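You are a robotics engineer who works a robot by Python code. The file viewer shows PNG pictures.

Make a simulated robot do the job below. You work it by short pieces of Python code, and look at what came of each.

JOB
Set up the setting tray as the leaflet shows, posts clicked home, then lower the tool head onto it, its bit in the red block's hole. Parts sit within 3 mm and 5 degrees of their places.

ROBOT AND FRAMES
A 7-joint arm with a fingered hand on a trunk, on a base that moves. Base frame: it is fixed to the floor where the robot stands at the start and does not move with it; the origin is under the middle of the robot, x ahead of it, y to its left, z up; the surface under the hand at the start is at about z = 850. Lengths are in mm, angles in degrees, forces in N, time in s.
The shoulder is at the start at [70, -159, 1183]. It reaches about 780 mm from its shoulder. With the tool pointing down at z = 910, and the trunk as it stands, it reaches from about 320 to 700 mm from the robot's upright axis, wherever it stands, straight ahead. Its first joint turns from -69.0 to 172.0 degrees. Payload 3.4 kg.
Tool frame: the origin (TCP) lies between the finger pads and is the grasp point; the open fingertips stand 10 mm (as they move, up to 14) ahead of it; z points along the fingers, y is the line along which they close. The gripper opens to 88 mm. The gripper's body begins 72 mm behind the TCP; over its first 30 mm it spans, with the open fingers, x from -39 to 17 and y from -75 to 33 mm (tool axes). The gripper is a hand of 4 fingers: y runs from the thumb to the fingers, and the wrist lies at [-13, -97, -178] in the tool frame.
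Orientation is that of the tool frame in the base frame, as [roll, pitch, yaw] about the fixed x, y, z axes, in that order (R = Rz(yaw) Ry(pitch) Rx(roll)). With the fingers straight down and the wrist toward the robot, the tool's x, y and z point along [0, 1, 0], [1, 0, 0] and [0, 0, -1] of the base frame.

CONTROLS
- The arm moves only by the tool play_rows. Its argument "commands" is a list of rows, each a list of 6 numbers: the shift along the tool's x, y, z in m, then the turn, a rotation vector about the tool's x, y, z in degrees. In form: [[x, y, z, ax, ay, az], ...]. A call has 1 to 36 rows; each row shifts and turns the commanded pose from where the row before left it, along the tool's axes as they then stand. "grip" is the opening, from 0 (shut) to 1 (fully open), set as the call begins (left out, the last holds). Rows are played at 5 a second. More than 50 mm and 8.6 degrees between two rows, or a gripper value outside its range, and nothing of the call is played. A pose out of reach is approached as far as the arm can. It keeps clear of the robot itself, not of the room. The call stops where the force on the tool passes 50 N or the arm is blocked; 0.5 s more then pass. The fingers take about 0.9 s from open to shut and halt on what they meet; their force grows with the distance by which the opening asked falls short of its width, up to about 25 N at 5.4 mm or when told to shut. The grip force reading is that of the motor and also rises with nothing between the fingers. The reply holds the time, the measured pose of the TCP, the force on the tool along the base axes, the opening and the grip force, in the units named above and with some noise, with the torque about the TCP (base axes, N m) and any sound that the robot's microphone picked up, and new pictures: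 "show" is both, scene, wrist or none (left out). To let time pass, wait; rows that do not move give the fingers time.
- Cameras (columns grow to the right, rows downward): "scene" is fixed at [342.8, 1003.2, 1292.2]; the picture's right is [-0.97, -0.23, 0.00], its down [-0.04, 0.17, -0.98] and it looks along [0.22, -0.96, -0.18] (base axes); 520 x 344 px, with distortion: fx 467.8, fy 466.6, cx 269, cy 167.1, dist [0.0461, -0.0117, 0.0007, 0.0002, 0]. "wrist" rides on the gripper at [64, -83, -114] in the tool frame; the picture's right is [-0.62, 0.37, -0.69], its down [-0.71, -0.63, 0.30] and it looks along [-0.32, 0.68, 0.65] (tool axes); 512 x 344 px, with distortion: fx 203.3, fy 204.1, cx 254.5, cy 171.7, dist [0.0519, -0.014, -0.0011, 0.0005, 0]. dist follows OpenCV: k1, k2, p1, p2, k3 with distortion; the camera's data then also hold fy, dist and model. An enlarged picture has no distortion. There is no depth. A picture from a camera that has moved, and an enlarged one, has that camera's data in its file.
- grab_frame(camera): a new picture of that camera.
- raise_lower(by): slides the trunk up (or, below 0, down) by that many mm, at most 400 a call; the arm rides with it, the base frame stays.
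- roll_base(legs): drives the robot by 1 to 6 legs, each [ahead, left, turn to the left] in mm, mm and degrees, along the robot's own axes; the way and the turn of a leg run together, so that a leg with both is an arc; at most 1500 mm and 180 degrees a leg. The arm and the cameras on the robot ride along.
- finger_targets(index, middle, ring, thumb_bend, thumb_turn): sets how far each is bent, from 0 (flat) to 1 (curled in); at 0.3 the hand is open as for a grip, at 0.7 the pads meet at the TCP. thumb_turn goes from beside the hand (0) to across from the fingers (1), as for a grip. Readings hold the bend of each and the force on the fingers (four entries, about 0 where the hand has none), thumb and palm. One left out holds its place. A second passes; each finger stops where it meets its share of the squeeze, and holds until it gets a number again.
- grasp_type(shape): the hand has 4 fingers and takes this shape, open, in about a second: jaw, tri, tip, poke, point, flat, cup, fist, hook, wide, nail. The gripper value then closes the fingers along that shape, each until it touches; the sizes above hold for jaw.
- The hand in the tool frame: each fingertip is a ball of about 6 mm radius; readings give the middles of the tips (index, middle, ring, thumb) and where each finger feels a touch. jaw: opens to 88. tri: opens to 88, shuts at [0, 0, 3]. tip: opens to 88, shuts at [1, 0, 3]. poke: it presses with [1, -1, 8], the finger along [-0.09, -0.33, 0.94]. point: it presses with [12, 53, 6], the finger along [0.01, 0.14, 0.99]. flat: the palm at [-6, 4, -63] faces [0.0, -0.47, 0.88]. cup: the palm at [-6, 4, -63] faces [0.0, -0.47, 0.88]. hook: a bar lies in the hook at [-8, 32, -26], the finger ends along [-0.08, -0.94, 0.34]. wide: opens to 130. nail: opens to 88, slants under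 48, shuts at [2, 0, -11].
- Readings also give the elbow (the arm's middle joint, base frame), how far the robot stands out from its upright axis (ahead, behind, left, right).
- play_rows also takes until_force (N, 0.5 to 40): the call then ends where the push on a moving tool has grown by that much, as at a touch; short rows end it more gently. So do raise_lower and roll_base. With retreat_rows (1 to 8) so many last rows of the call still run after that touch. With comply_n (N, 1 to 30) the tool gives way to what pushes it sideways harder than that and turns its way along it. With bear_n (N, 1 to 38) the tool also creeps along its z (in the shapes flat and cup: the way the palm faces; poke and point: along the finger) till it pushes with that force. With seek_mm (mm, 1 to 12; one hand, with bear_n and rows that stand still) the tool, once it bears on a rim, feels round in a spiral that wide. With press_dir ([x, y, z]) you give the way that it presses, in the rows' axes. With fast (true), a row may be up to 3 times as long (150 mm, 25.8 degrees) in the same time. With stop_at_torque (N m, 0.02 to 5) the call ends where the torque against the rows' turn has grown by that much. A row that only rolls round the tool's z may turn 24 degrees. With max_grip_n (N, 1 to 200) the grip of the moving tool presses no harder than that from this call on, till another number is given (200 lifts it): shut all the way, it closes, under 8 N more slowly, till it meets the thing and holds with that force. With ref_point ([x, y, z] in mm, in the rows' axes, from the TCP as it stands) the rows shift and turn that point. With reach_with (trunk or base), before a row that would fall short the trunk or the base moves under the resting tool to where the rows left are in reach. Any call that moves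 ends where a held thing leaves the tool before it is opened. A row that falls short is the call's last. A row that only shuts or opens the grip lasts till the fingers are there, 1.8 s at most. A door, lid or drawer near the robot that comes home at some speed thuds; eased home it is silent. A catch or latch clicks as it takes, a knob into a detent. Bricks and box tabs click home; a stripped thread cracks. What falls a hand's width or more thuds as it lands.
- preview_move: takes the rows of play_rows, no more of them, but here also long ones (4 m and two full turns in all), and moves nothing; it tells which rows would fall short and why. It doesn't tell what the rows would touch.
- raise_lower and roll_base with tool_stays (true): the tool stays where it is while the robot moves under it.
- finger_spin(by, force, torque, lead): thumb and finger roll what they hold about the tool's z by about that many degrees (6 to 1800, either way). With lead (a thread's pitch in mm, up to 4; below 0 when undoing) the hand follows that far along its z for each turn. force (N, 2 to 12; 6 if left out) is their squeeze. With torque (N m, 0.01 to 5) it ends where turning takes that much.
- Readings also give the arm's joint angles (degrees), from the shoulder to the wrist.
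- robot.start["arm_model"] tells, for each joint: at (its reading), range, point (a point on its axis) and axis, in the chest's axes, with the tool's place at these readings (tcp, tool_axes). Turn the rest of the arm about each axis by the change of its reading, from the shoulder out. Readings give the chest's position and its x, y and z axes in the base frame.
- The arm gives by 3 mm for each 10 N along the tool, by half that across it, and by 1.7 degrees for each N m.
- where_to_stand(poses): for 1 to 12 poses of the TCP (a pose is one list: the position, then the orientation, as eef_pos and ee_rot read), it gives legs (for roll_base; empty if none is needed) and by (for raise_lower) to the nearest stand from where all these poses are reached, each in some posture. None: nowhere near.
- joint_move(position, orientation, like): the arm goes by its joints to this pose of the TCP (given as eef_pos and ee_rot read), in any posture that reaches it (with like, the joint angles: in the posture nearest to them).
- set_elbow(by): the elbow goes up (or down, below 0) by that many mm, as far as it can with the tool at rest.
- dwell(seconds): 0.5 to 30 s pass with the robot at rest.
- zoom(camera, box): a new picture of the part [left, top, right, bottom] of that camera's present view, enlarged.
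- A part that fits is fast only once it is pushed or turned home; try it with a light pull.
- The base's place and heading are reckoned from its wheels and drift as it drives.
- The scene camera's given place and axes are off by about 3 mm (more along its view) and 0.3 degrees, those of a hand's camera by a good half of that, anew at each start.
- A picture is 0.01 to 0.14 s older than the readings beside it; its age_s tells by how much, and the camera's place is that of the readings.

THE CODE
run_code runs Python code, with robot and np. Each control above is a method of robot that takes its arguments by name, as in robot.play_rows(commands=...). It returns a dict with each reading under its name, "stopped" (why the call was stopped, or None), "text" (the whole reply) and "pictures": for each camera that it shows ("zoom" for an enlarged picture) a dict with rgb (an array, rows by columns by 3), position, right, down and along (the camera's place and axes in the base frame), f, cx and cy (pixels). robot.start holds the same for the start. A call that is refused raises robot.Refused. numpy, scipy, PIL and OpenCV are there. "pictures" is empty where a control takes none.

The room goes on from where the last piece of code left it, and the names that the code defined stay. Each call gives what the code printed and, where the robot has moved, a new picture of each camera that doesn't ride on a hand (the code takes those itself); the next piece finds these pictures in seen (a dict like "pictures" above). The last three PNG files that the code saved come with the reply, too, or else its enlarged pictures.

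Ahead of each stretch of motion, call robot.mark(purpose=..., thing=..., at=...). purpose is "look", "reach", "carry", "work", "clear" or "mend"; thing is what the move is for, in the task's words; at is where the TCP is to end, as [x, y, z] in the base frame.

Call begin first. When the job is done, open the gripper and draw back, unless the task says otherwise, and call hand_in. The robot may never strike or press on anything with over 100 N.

Request:
begin()

```text
The code runs in /workdir/runs/start0.
t: 0.0
eef_pos: [328.4, -520.2, 1182.6]
ee_rot: [-180.0, -0.1, 90.0]
contact_force: [-0.2, -0.1, -0.8]
ft_torque: [0.0, 0.02, -0.05]
width: 87.8
grasp_force: 0.0
shape: jaw
bend: [0.3, 0.3, 0.3, 0.3, 0.97]
finger forces: [0.1, 0.0, 0.0, 0.0, 0.1, 0.1]
fingertips: [[4.5, 49.1, 2.0], [-9.7, 50.4, 2.5], [-22.6, 50.0, -0.1], [-0.7, -50.0, 1.0]]
joint angles: [169.6, 16.9, -67.0, 91.1, 43.2, -61.1, -86.5]
elbow: [127.7, -264.7, 1437.6]
trunk travel left (down, up): [-806.0, 34.0]
robot x, y, heading: [3.8, 0.5, 0.2]
stands out: [391.0, 225.0, 222.0, 572.0]
chest position: [-0.3, -1.4, 1183.2]
chest axes: [[1.0, 0.0, 0.0], [0.0, 1.0, 0.0017], [0.0, -0.0017, 1.0]]
at 0 s; pictures: scene
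```

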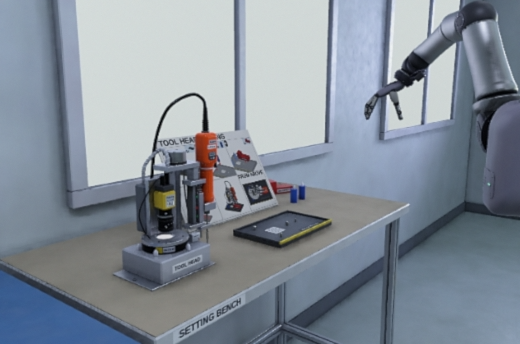

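```python
from PIL import Image
import cv2
print(robot.start.keys())
print(robot.start['arm_model'])
def sv(p,name):
    Image.fromarray(p['rgb']).save(name)
r=robot.zoom(camera='scene',box=[150,115,290,225]); sv(r['pictures']['zoom'],'a.png'); print(r['pictures']['zoom']['rgb'].shape, r['text'])
r=robot.zoom(camera='scene',box=[225,165,345,255]); sv(r['pictures']['zoom'],'b.png')
r=robot.grab_frame(camera='wrist'); sv(r['pictures']['wrist'],'c.png')
print({k:v for k,v in r['pictures']['wrist'].items() if k!='rgb'})
```

```text
dict_keys(['stopped', 'text', 't', 'eef_pos', 'ee_rot', 'contact_force', 'ft_torque', 'width', 'grasp_force', 'shape', 'bend', 'finger forces', 'fingertips', 'joint angles', 'elbow', 'trunk travel left (down, up)', 'robot x, y, heading', 'stands out', 'chest position', 'chest axes', 'pictures', 'arm_model'])
{'at': [169.64, 16.95, -66.97, 91.13, 43.18, -61.14, -86.49], 'range': [[-66.0, 170.0], [-23.0, 147.0], [-147.0, 147.0], [2.0, 144.0], [-164.0, 164.0], [-115.0, 115.0], [-172.0, 172.0]], 'point': [[70.0, -90.1, 0.4], [70.0, -156.8, 0.5], [84.5, -181.1, 79.5], [127.8, -263.0, 254.4], [164.0, -353.7, 248.2], [230.3, -527.6, 178.4], [263.3, -527.7, 134.5]], 'axis': [[0.0, -1.0, 0.0017], [0.9837, -0.0003, -0.1798], [0.172, -0.2899, 0.9415], [0.9258, 0.3742, -0.0539], [0.3332, -0.875, -0.3512], [-0.7973, -0.0627, -0.6003], [0.6016, -0.0019, -0.7988]], 'slides': [False, False, False, False, False, False, False], 'tcp': [327.1, -515.4, 0.5], 'tool_axes': [[-0.0001, 1.0, -0.0024], [1.0, 0.0001, -0.0002], [-0.0002, -0.0024, -1.0]]}
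(347, 520, 3) 3.15 times; it has an f, cx and cy of its own
{'position': array([ 244.1, -455.8, 1296.7]), 'right': array([ 0.3692, -0.6202,  0.6921]), 'down': array([-0.6307, -0.7143, -0.3035]), 'along': array([ 0.6826, -0.3244, -0.6548]), 'f': 203.3, 'cx': 254.5, 'cy': 171.7, 'fy': 204.1, 'dist': array([ 0.0519, -0.014 , -0.0011,  0.0005,  0.    ]), 'model': 'radial', 'age_s': 0.035}
at 0 s; pictures: a.png, b.png, c.png
```

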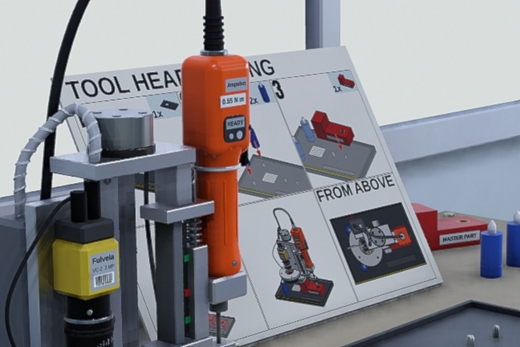

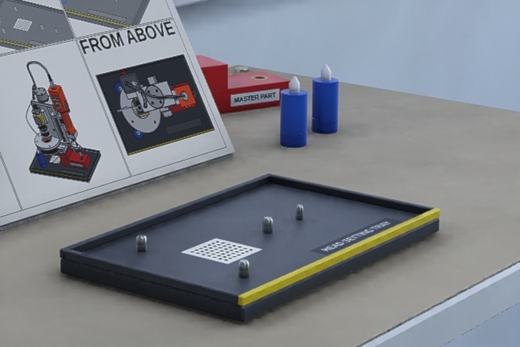

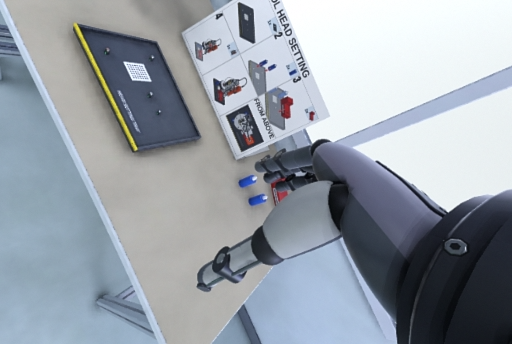

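```python
def zs(cam,box,name,rot=None):
    r=robot.zoom(camera=cam,box=box); p=r['pictures']['zoom']; im=Image.fromarray(p['rgb'])
    if rot: im=im.rotate(rot,expand=True)
    im=im.resize((im.width*2,im.height*2),Image.LANCZOS)
    im.save(name); return p
p=zs('wrist',[175,0,335,165],'a.png',90)
p=zs('wrist',[235,40,325,135],'b.png',90)
p=zs('wrist',[215,90,285,160],'c.png',90)
```

```text
at 0 s; pictures: a.png, b.png, c.png
```

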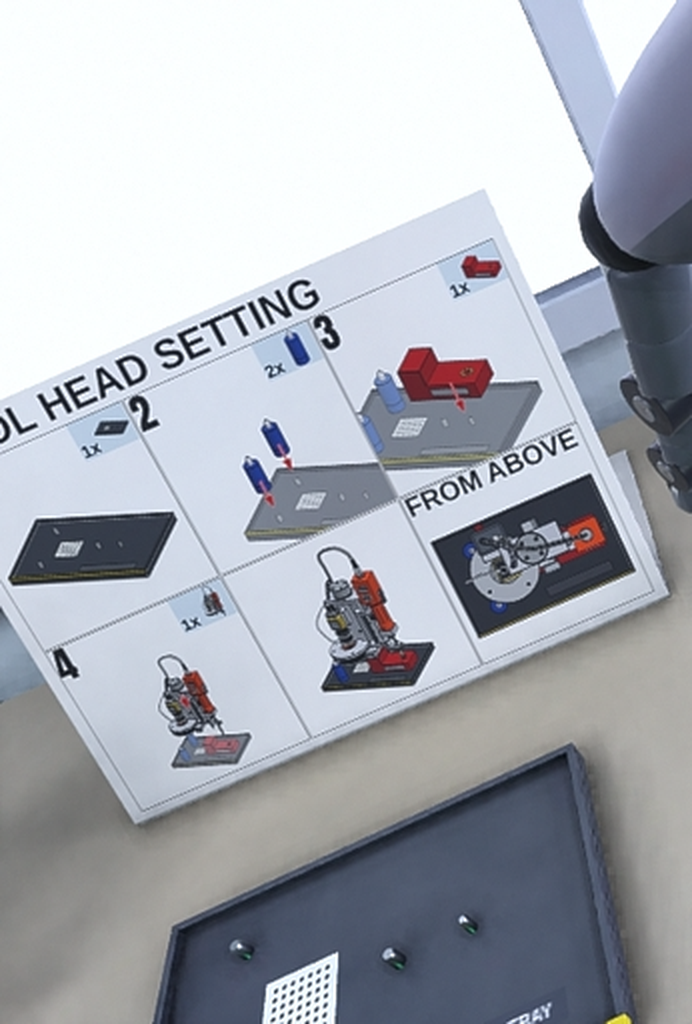

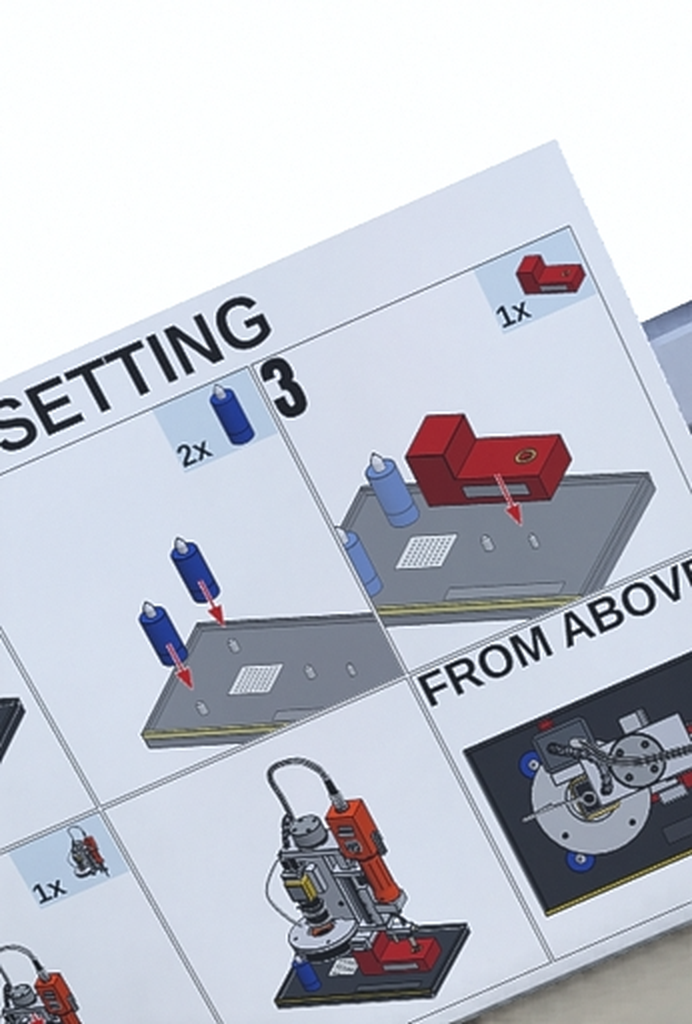

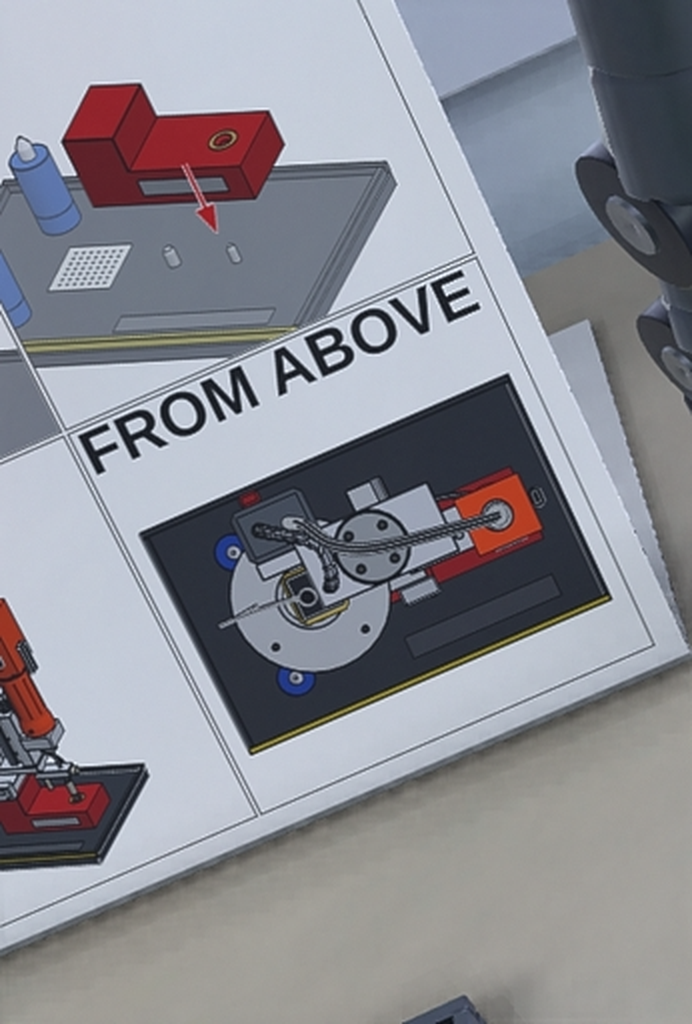

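```python
p=zs('scene',[100,85,260,300],'a.png')
p=zs('scene',[110,200,230,295],'b.png')
p=zs('scene',[125,125,235,220],'c.png')
```

```text
at 0 s; pictures: a.png, b.png, c.png
```

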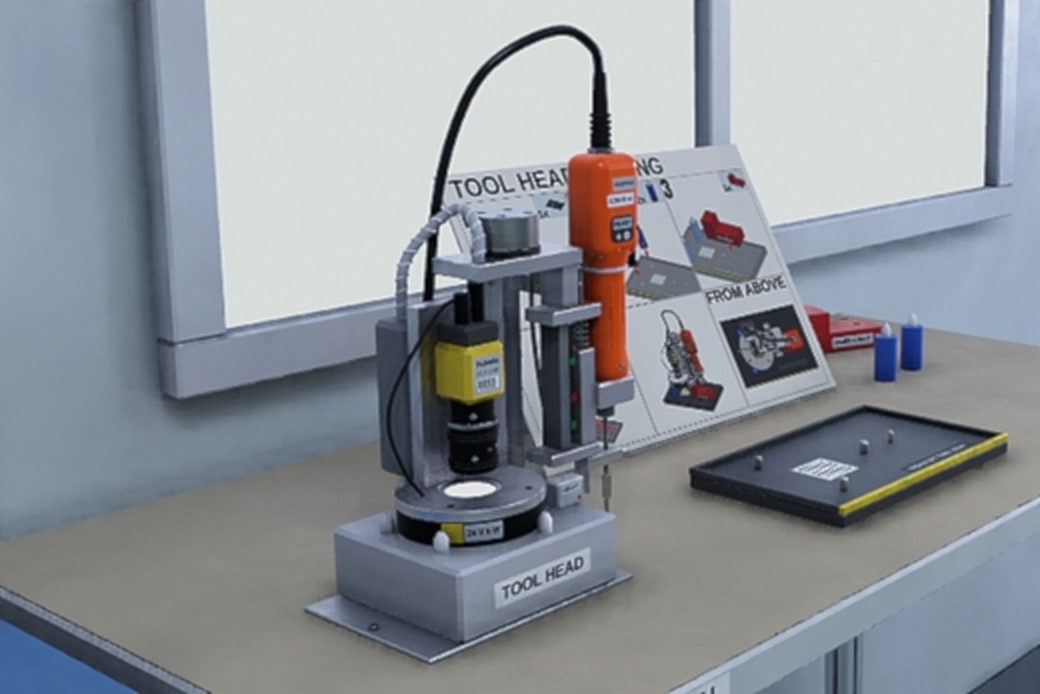

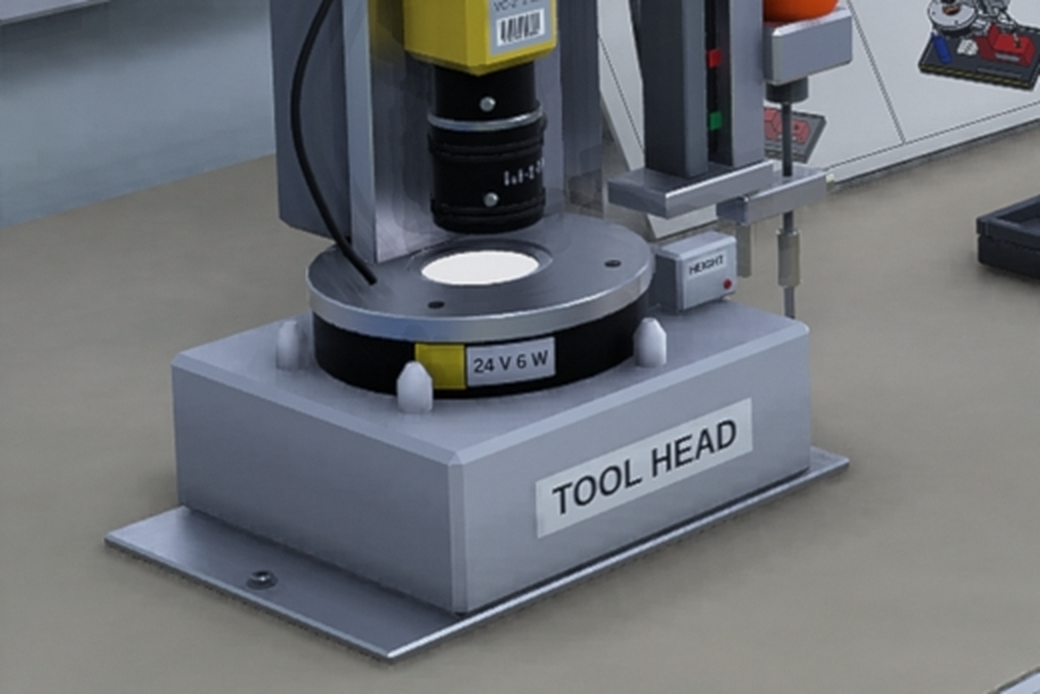

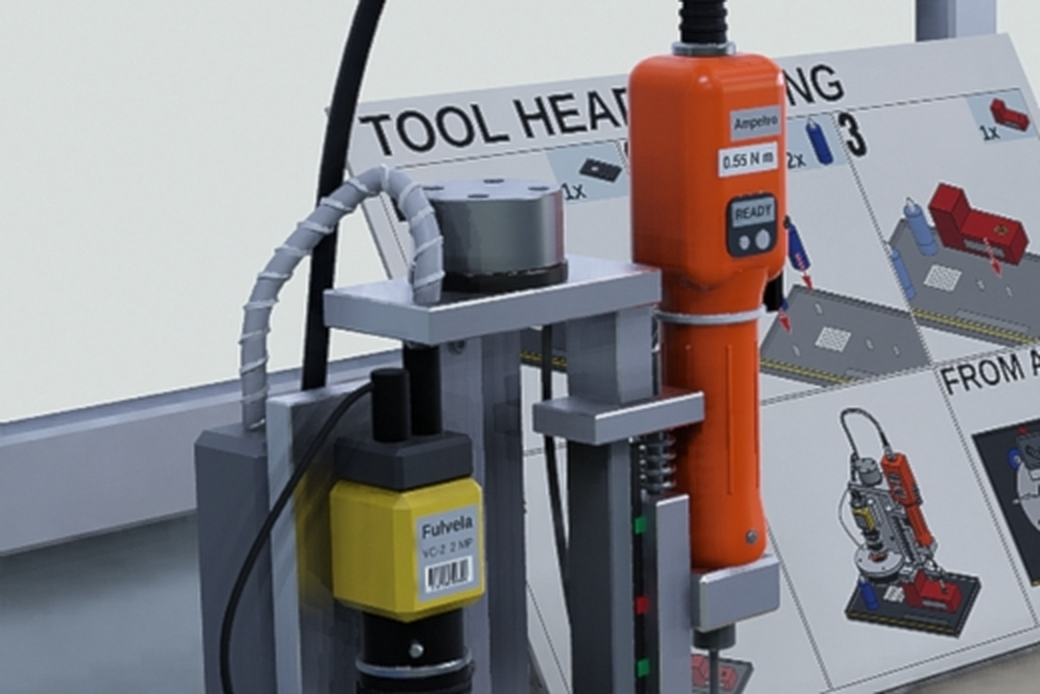

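```python
p=zs('wrist',[185,20,235,70],'a.png',90)
p=zs('wrist',[205,65,255,115],'b.png',90)
p=zs('scene',[205,170,285,220],'c.png')
```

```text
at 0 s; pictures: a.png, b.png, c.png
```

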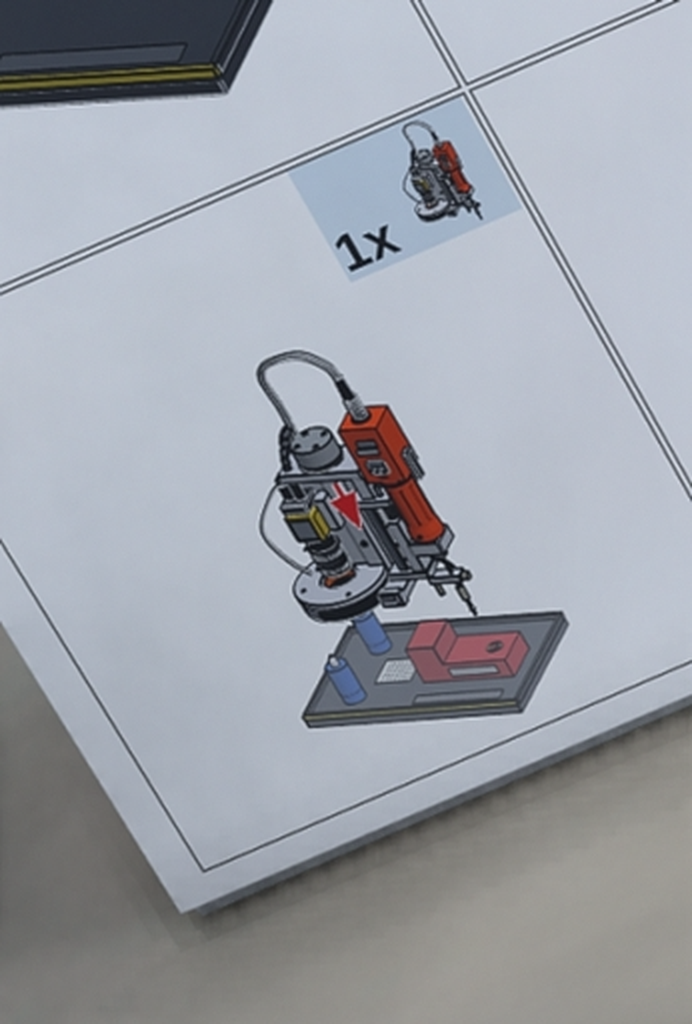

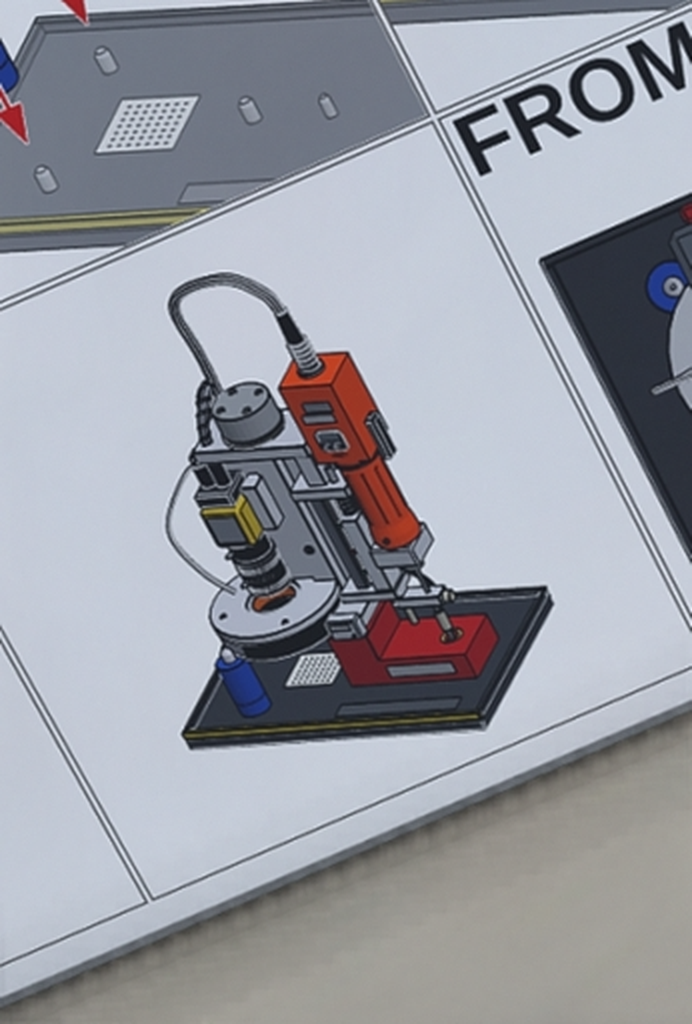

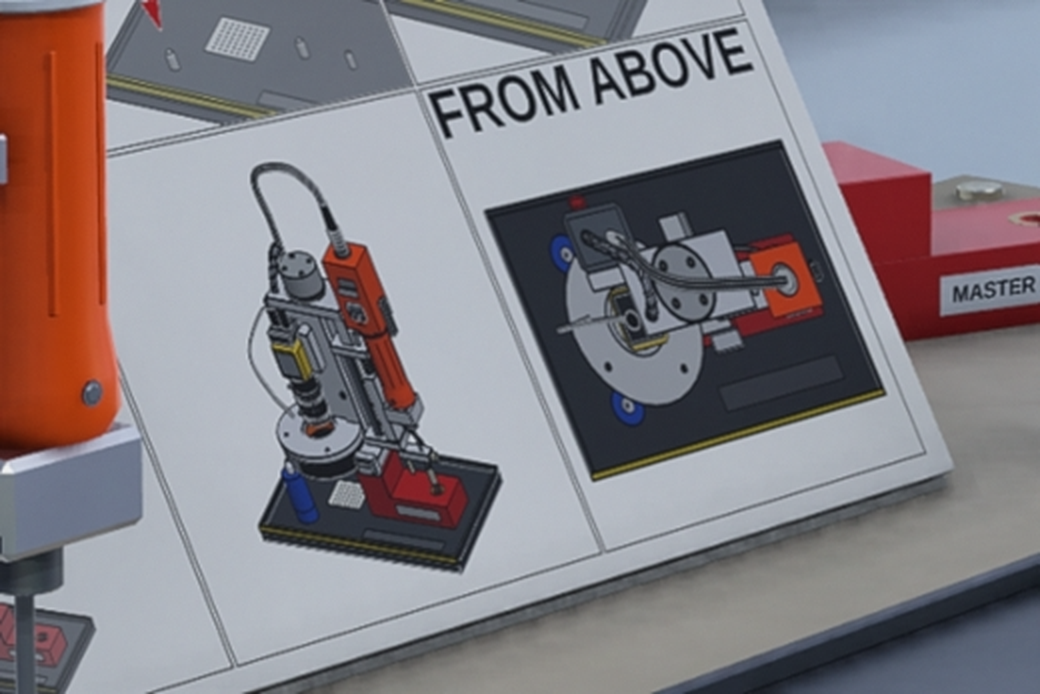

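```python
from scipy.spatial.transform import Rotation as Rot
from PIL import ImageDraw
P={}
def Z(cam,box,key,scale=2,fname=None,grid=True):
    r=robot.zoom(camera=cam,box=[float(b) for b in box]); p=dict(r['pictures']['zoom']); p['s']=scale; P[key]=p
    show(key,fname,grid); return p
def show(key,fname=None,grid=True,pts=None,lines=None):
    p=P[key]; s=p.get('s',1)
    im=Image.fromarray(p['rgb']); im=im.resize((im.width*s,im.height*s),Image.BICUBIC)
    d=ImageDraw.Draw(im)
    if grid:
        for x in range(0,im.width,100):
            d.line([(x,0),(x,8)],fill=(255,255,0)); d.text((x+2,8),str(x),fill=(255,0,255))
        for y in range(0,im.height,100):
            d.line([(0,y),(8,y)],fill=(255,255,0)); d.text((10,y),str(y),fill=(255,0,255))
    if pts is not None:
        for X in pts:
            u,v=proj(key,X); d.line([(u-5,v),(u+5,v)],fill=(0,255,0)); d.line([(u,v-5),(u,v+5)],fill=(0,255,0))
    if lines is not None:
        for L in lines:
            d.line([tuple(proj(key,X)) for X in L],fill=(0,255,0))
    im.save(fname or key+'.png')
def ray(key,u,v):
    p=P[key]; s=p.get('s',1)
    u=(u+0.5)/s-0.5; v=(v+0.5)/s-0.5
    x=(u-p['cx'])/p['f']; y=(v-p['cy'])/p.get('fy',p['f'])
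    if p.get('dist') is not None and np.any(p['dist']):
        x,y=cv2.undistortPoints(np.array([[[x,y]]],float),np.eye(3),np.array(p['dist']))[0,0]
    d=np.array(p['along'])+x*np.array(p['right'])+y*np.array(p['down'])
    return np.array(p['position'],float),d/np.linalg.norm(d)
def proj(key,X):
    p=P[key]; s=p.get('s',1); d=np.array(X,float)-p['position']
    c=np.array([d@p['right'],d@p['down'],d@p['along']]); x,y=c[0]/c[2],c[1]/c[2]
    if p.get('dist') is not None and np.any(p['dist']):
        x,y=cv2.projectPoints(np.array([[x,y,1.]]),np.zeros(3),np.zeros(3),np.eye(3),np.array(p['dist']))[0][0,0]
    u=x*p['f']+p['cx']; v=y*p.get('fy',p['f'])+p['cy']
    return np.array([(u+0.5)*s-0.5,(v+0.5)*s-0.5])
def onz(key,u,v,z):
    o,d=ray(key,u,v); return o+d*(z-o[2])/d[2]
def tri(*obs):
    A=np.zeros((3,3));b=np.zeros(3);rs=[ray(*o) for o in obs]
    for o,d in rs:
        M=np.eye(3)-np.outer(d,d);A+=M;b+=M@o
    X=np.linalg.solve(A,b)
    return X,[round(float(np.linalg.norm(np.cross(X-o,d))),2) for o,d in rs]
np.set_printoptions(precision=1,suppress=True)
p=Z('scene',[228,195,338,255],'s_tray'); print({k:v for k,v in p.items() if k!='rgb'})
p=Z('wrist',[60,15,215,160],'w_tray'); print({k:v for k,v in p.items() if k!='rgb'})
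p=Z('wrist',[225,155,315,215],'w_post')
```

```text
{'position': array([ 342.8, 1003.2, 1292.2]), 'right': array([-1. , -0.2,  0. ]), 'down': array([-0. ,  0.2, -1. ]), 'along': array([ 0.2, -1. , -0.2]), 'f': 2212.7, 'cx': 193.8, 'cy': -100.9, 'age_s': 0.05, 's': 2}
{'position': array([ 244.1, -455.8, 1296.7]), 'right': array([ 0.4, -0.6,  0.7]), 'down': array([-0.6, -0.7, -0.3]), 'along': array([ 0.7, -0.3, -0.7]), 'f': 499.4, 'cx': 534.5, 'cy': 372.8, 'age_s': 0.035, 's': 2}
at 0 s; pictures: s_tray.png, w_tray.png, w_post.png
```

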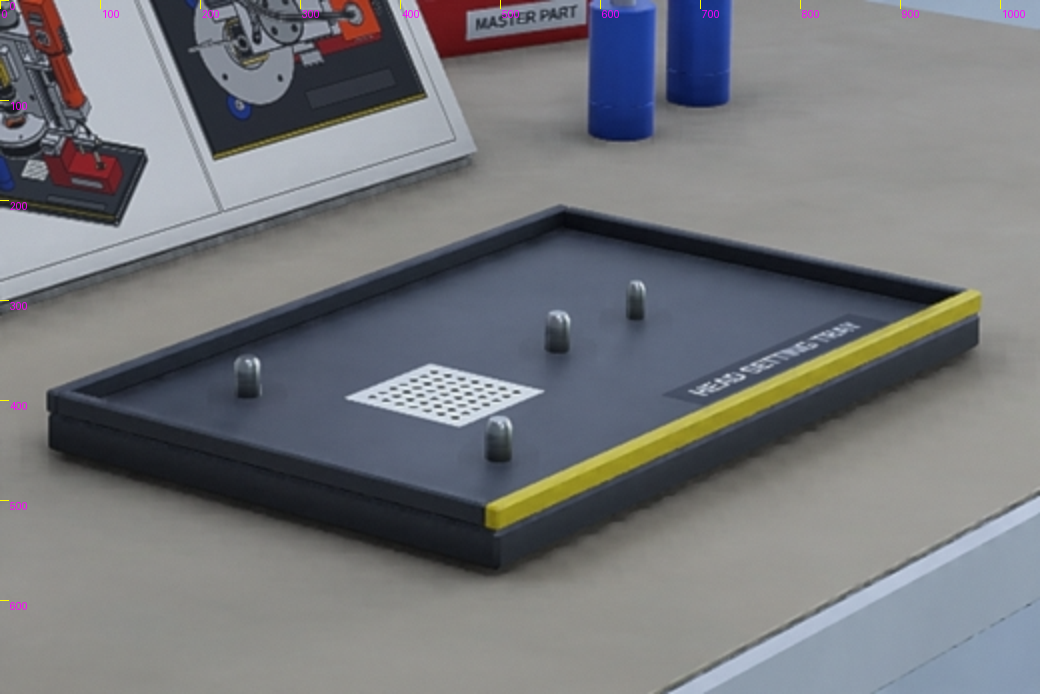

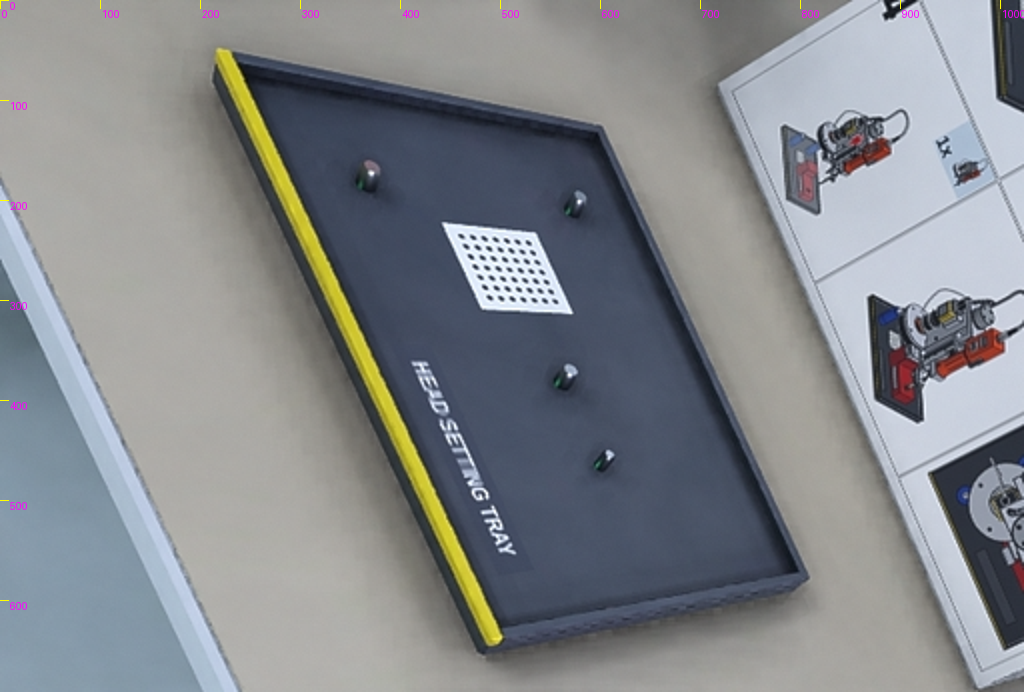

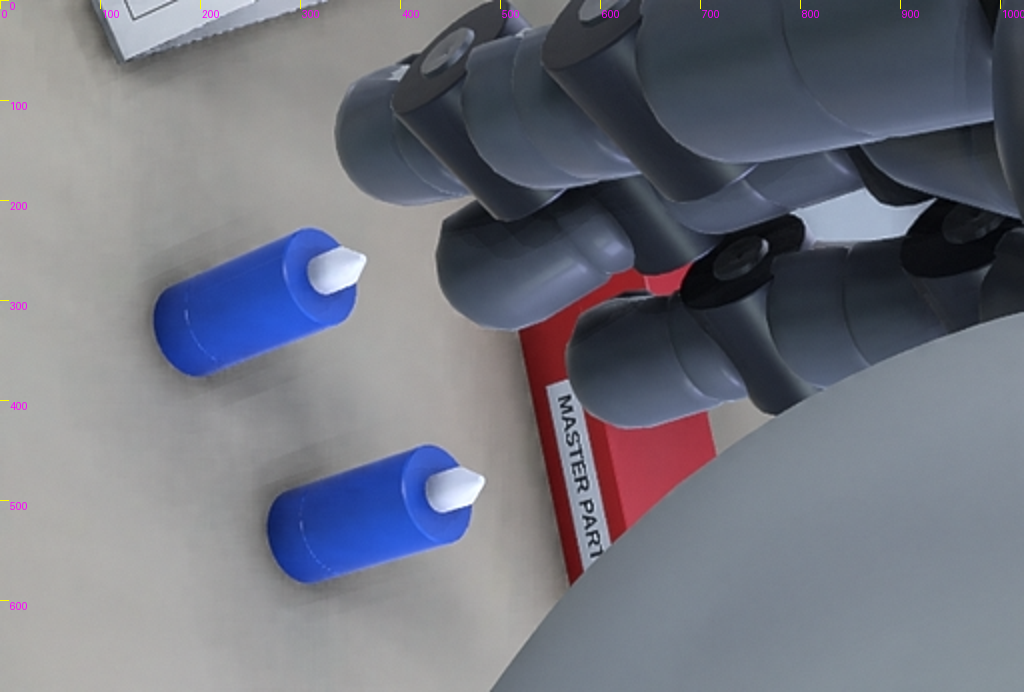

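```python
p=Z('scene',[262,168,322,208],'s_post')
p=Z('wrist',[110,50,190,125],'w_studs')
p=Z('scene',[252,208,304,243],'s_studs')
```

```text
at 0 s; pictures: s_post.png, w_studs.png, s_studs.png
```

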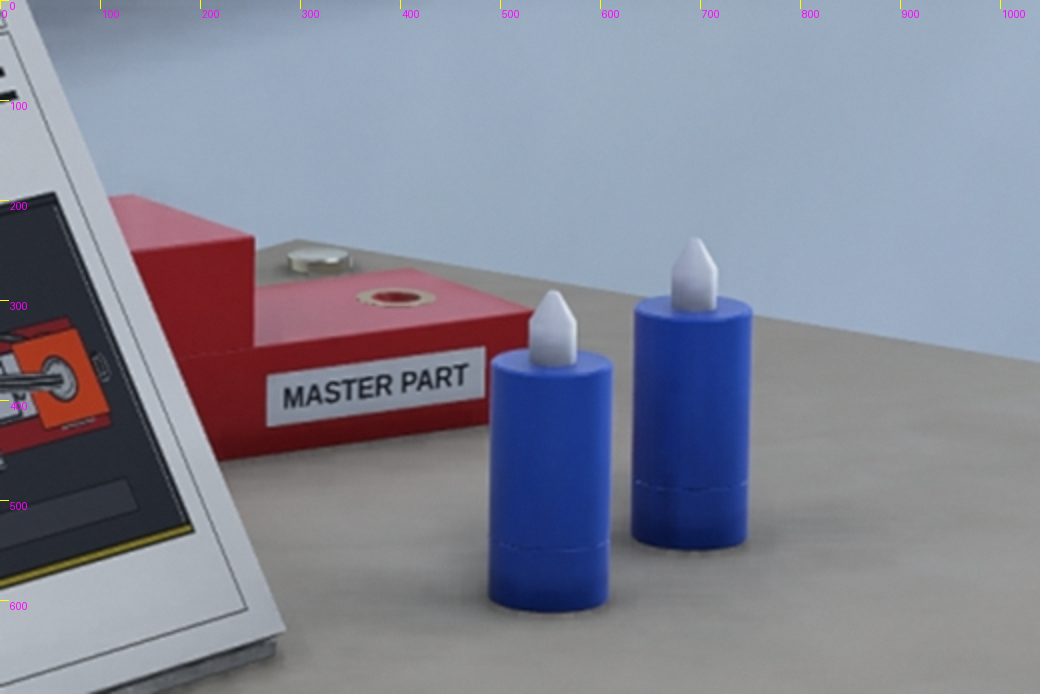

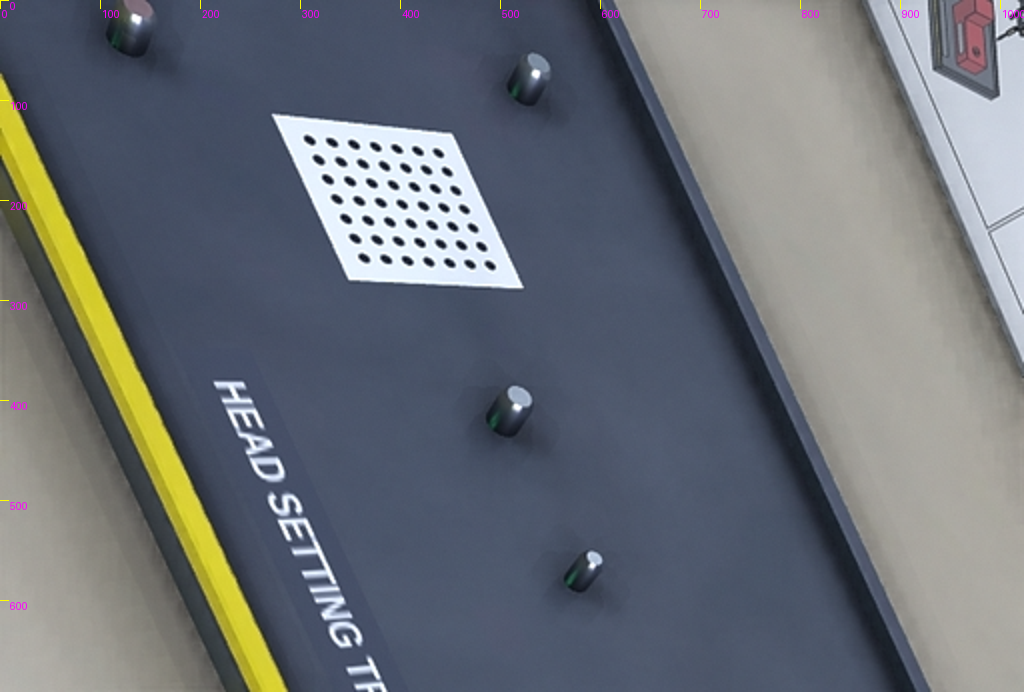

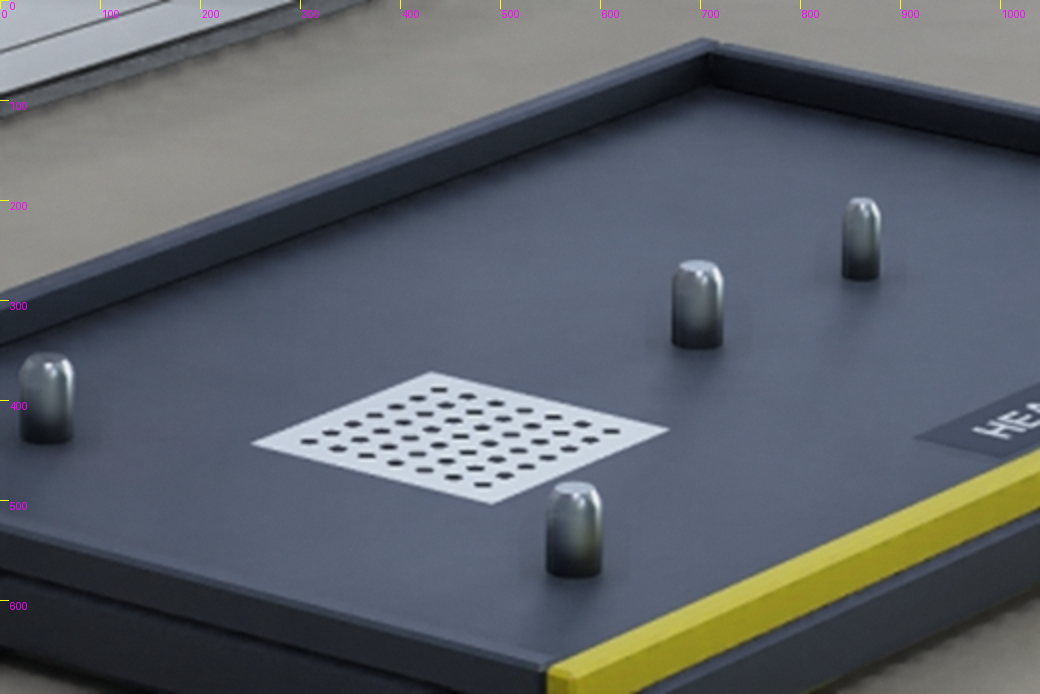

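```python
obs={
 'sqA':[('s_studs',251,443),('w_studs',453,133)],
 'sqB':[('s_studs',493,504),('w_studs',272,114)],
 'sqC':[('s_studs',670,429),('w_studs',349,280)],
 'sqD':[('s_studs',432,372),('w_studs',523,288)],
 'studFar':[('s_studs',47,358),('w_studs',537,63)],
 'studNear':[('s_studs',574,487),('w_tray',372,168)],
 'pin1':[('s_studs',698,265),('w_studs',519,396)],
 'pin2':[('s_studs',862,201),('w_studs',594,558)],
 'post1':[('s_post',554,291),('w_post',364,261)],
 'post2':[('s_post',696,238),('w_post',482,480)],
 'trayNL':[('s_tray',495,506),('w_tray',222,49)],
 'trayNR':[('s_tray',978,291),('w_tray',498,640)],
 'trayFR':[('s_tray',562,205),('w_tray',808,576)],
 'trayFL':[('s_tray',48,392),('w_tray',602,126)],
 'leafR':[('s_post',286,630),('w_post',124,62)],
}
T={}
for k,o in obs.items():
    T[k],e=tri(*o); print(k,T[k],e)
```

```text
sqA [ 651.8 -269.1  865.8] [4.17, 4.17]
sqB [ 611.4 -251.1  865.5] [4.02, 4.02]
sqC [ 593.3 -291.3  865.6] [3.98, 3.98]
sqD [ 633.4 -309.2  865.7] [4.17, 4.17]
studFar [ 681.6 -265.3  877.3] [4.7, 4.7]
studNear [ 594.2 -226.8  877. ] [4.34, 4.34]
pin1 [ 597.6 -334.8  877.6] [4.08, 4.08]
pin2 [ 579.4 -374.9  877.6] [3.89, 3.89]
post1 [ 635.5 -660.3  919. ] [4.11, 4.11]
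post2 [ 614.7 -719.9  919.5] [3.84, 3.84]
trayNL [ 582.8 -165.7  872.1] [3.97, 3.97]
trayNR [ 472.  -411.5  872.3] [3.16, 3.16]
trayFR [ 624.2 -477.9  872.9] [4.1, 4.1]
trayFL [ 736.2 -234.   871.7] [4.85, 4.85]
leafR [ 680.2 -599.1  857.2] [4.68, 4.68]
at 0 s; pictures: none, as the robot has not moved
```

```python
p=Z('scene',[0,0,520,344],'s_all',scale=2)
p=Z('scene',[100,85,260,300],'s_head',scale=2)
r=robot.grab_frame(camera='wrist'); P['w0']=dict(r['pictures']['wrist']); P['w0']['s']=2; show('w0')
```

```text
at 0 s; pictures: s_all.png, s_head.png, w0.png
```

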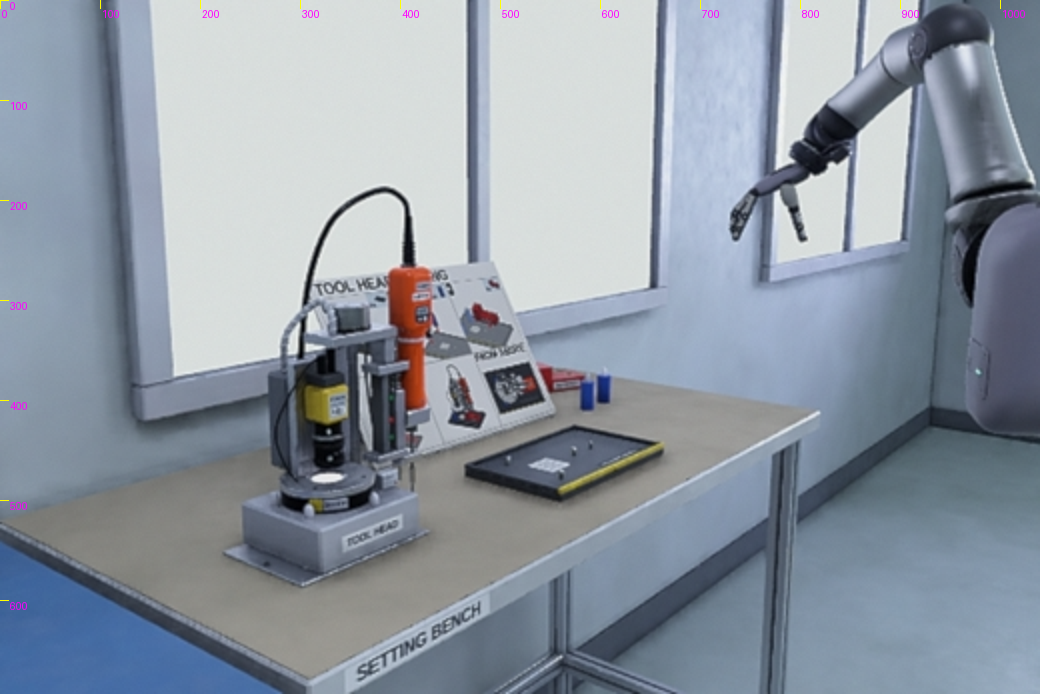

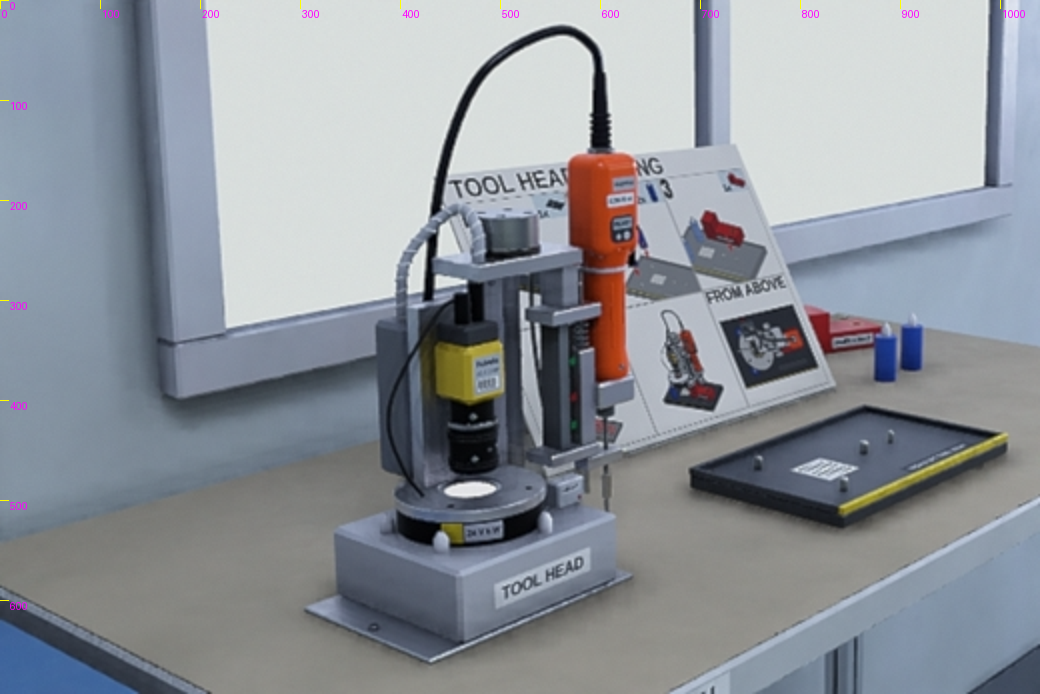

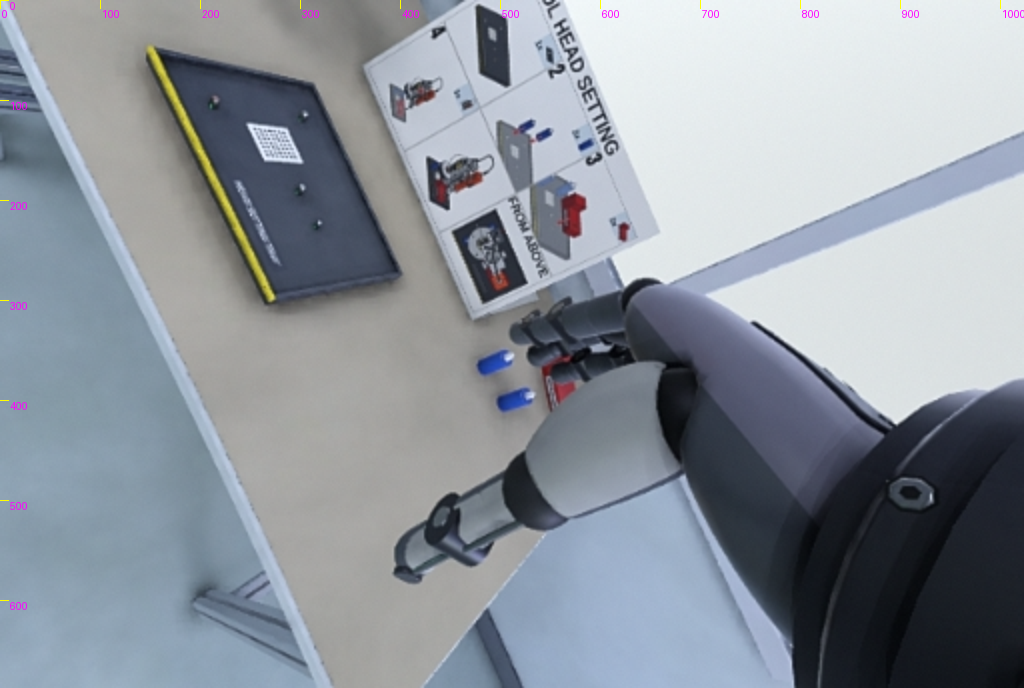

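```python
th=np.radians(-24.2); N=np.array([np.cos(th),np.sin(th),0]); U=np.array([np.sin(th),-np.cos(th),0])
def un(X): return np.array([X@U,X@N,X[2]])
zb=852
for nm,(k,u,v) in dict(benchNL=('s_all',312,680),benchNR=('s_all',820,411),benchFL=('s_all',0,521),edge1=('w0',12,0),edge2=('w0',332,686),edgeR=('w0',545,535),
   st1=('s_head',305,609),st2=('s_head',433,661),st3=('s_head',633,576),leafL=('w0',365,70),leafR=('w0',474,319),
   blkA=('s_post',220,461),blkB=('s_post',487,425),blkw=('w_post',520,335),blkw2=('w_post',570,585),post1=('s_post',548,597),post2=('s_post',690,537)).items():
    X=onz(k,u,v,zb); print(nm,X,un(X))
X,e=tri(('s_all',493,262),('w0',660,231)); print('leaf top R',X,un(X),e)
for k in T: print(k,un(T[k]))
```

```text
benchNL [707.8 309.  852. ] [-571.9  518.9  852. ]
benchNR [ 223.2 -754.7  852. ] [596.9 512.9 852. ]
benchFL [1263.8   52.4  852. ] [-565.9 1131.3  852. ]
edge1 [ 520.  -101.3  852. ] [-120.8  515.8  852. ]
edge2 [ 249. -695.  852.] [531.8 512.  852. ]
edgeR [ 499.1 -884.4  852. ] [602.1 817.8 852. ]
st1 [933.8  78.  852. ] [-453.9  819.7  852. ]
st2 [802.8 136.5 852. ] [-453.6  676.2  852. ]
st3 [723.  -36.3 852. ] [-263.2  674.3  852. ]
leafL [ 861.5 -227.4  852. ] [-145.8  879.   852. ]
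leafR [ 683.8 -600.5  852. ] [267.5 869.9 852. ]
blkA [ 737.  -776.8  852. ] [406.4 990.7 852. ]
blkB [ 683.6 -826.4  852. ] [473.5 962.2 852. ]
blkw [ 728.6 -755.1  852. ] [390.1 974.1 852. ]
blkw2 [ 673.1 -809.9  852. ] [462.8 945.9 852. ]
post1 [ 640.9 -670.9  852. ] [349.2 859.6 852. ]
post2 [ 619.6 -730.4  852. ] [412.2 864.5 852. ]
leaf top R [ 815.8 -661.  1117.3] [ 268.5 1015.1 1117.3] [4.3, 4.3]
sqA [-21.7 704.9 865.8]
sqB [-21.6 660.6 865.5]
sqC [ 22.5 660.6 865.6]
sqD [ 22.4 704.5 865.7]
studFar [-37.4 730.5 877.3]
studNear [-36.7 634.9 877. ]
pin1 [ 60.4 682.3 877.6]
pin2 [104.5 682.2 877.6]
post1 [341.8 850.4 919. ]
post2 [404.6 855.8 919.5]
trayNL [-87.7 599.5 872.1]
trayNR [181.9 599.2 872.3]
trayFR [180.  765.3 872.9]
trayFL [-88.4 767.4 871.7]
leafR [267.6 866.  857.2]
at 0 s; pictures: none, as the robot has not moved
```

```python
def B(u,n,z): return U*u+N*n+np.array([0,0,z])
def pose(X,phi): return [float(x) for x in X]+[180.,0.,90.+phi]
posesA=[pose(B(342,850,890),-24),pose(B(405,856,890),-24),pose(B(-37,730,905),-24),pose(B(-37,635,905),-24),pose(B(430,990,875),-47),pose(B(430,990,960),-47),pose(B(70,682,890),-24)]
r=robot.where_to_stand(poses=posesA); print(r['text'])
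posesB=[pose(B(-340,750,1130),-24),pose(B(-340,750,1190),-24),pose(B(50,682,1140),-24),pose(B(50,682,1190),-24)]
r=robot.where_to_stand(poses=posesB); print(r['text'])
r=robot.where_to_stand(poses=posesA+posesB); print(r['text'])
am=robot.start['arm_model']
q0=np.array(am['at']); pts=np.array(am['point']); axs=np.array(am['axis']); rng=np.array(am['range'])
def fk(q):
    R=np.eye(3); t=np.zeros(3); js=[]
    for i in range(7):
        js.append(R@pts[i]+t)
        Ri=Rot.from_rotvec(axs[i]/np.linalg.norm(axs[i])*np.radians(q[i]-q0[i])).as_matrix()
        t=t+R@(pts[i]-Ri@pts[i]); R=R@Ri
    return R@np.array(am['tcp'])+t, R@np.array(am['tool_axes']).T, np.array(js)
print(fk(q0))
```

```text
legs: [[225.0, -300.0, 0.0], [0.0, 0.0, 15.0]]
by: 0.0
legs: [[300.0, 0.0, 0.0]]
by: 0.0
legs: None
by: None
(array([ 327.1, -515.4,    0.5]), array([[-0.,  1., -0.],
       [ 1.,  0., -0.],
       [-0., -0., -1.]]), array([[  70. ,  -90.1,    0.4],
       [  70. , -156.8,    0.5],
       [  84.5, -181.1,   79.5],
       [ 127.8, -263. ,  254.4],
       [ 164. , -353.7,  248.2],
       [ 230.3, -527.6,  178.4],
       [ 263.3, -527.7,  134.5]]))
at 0 s; pictures: scene
```

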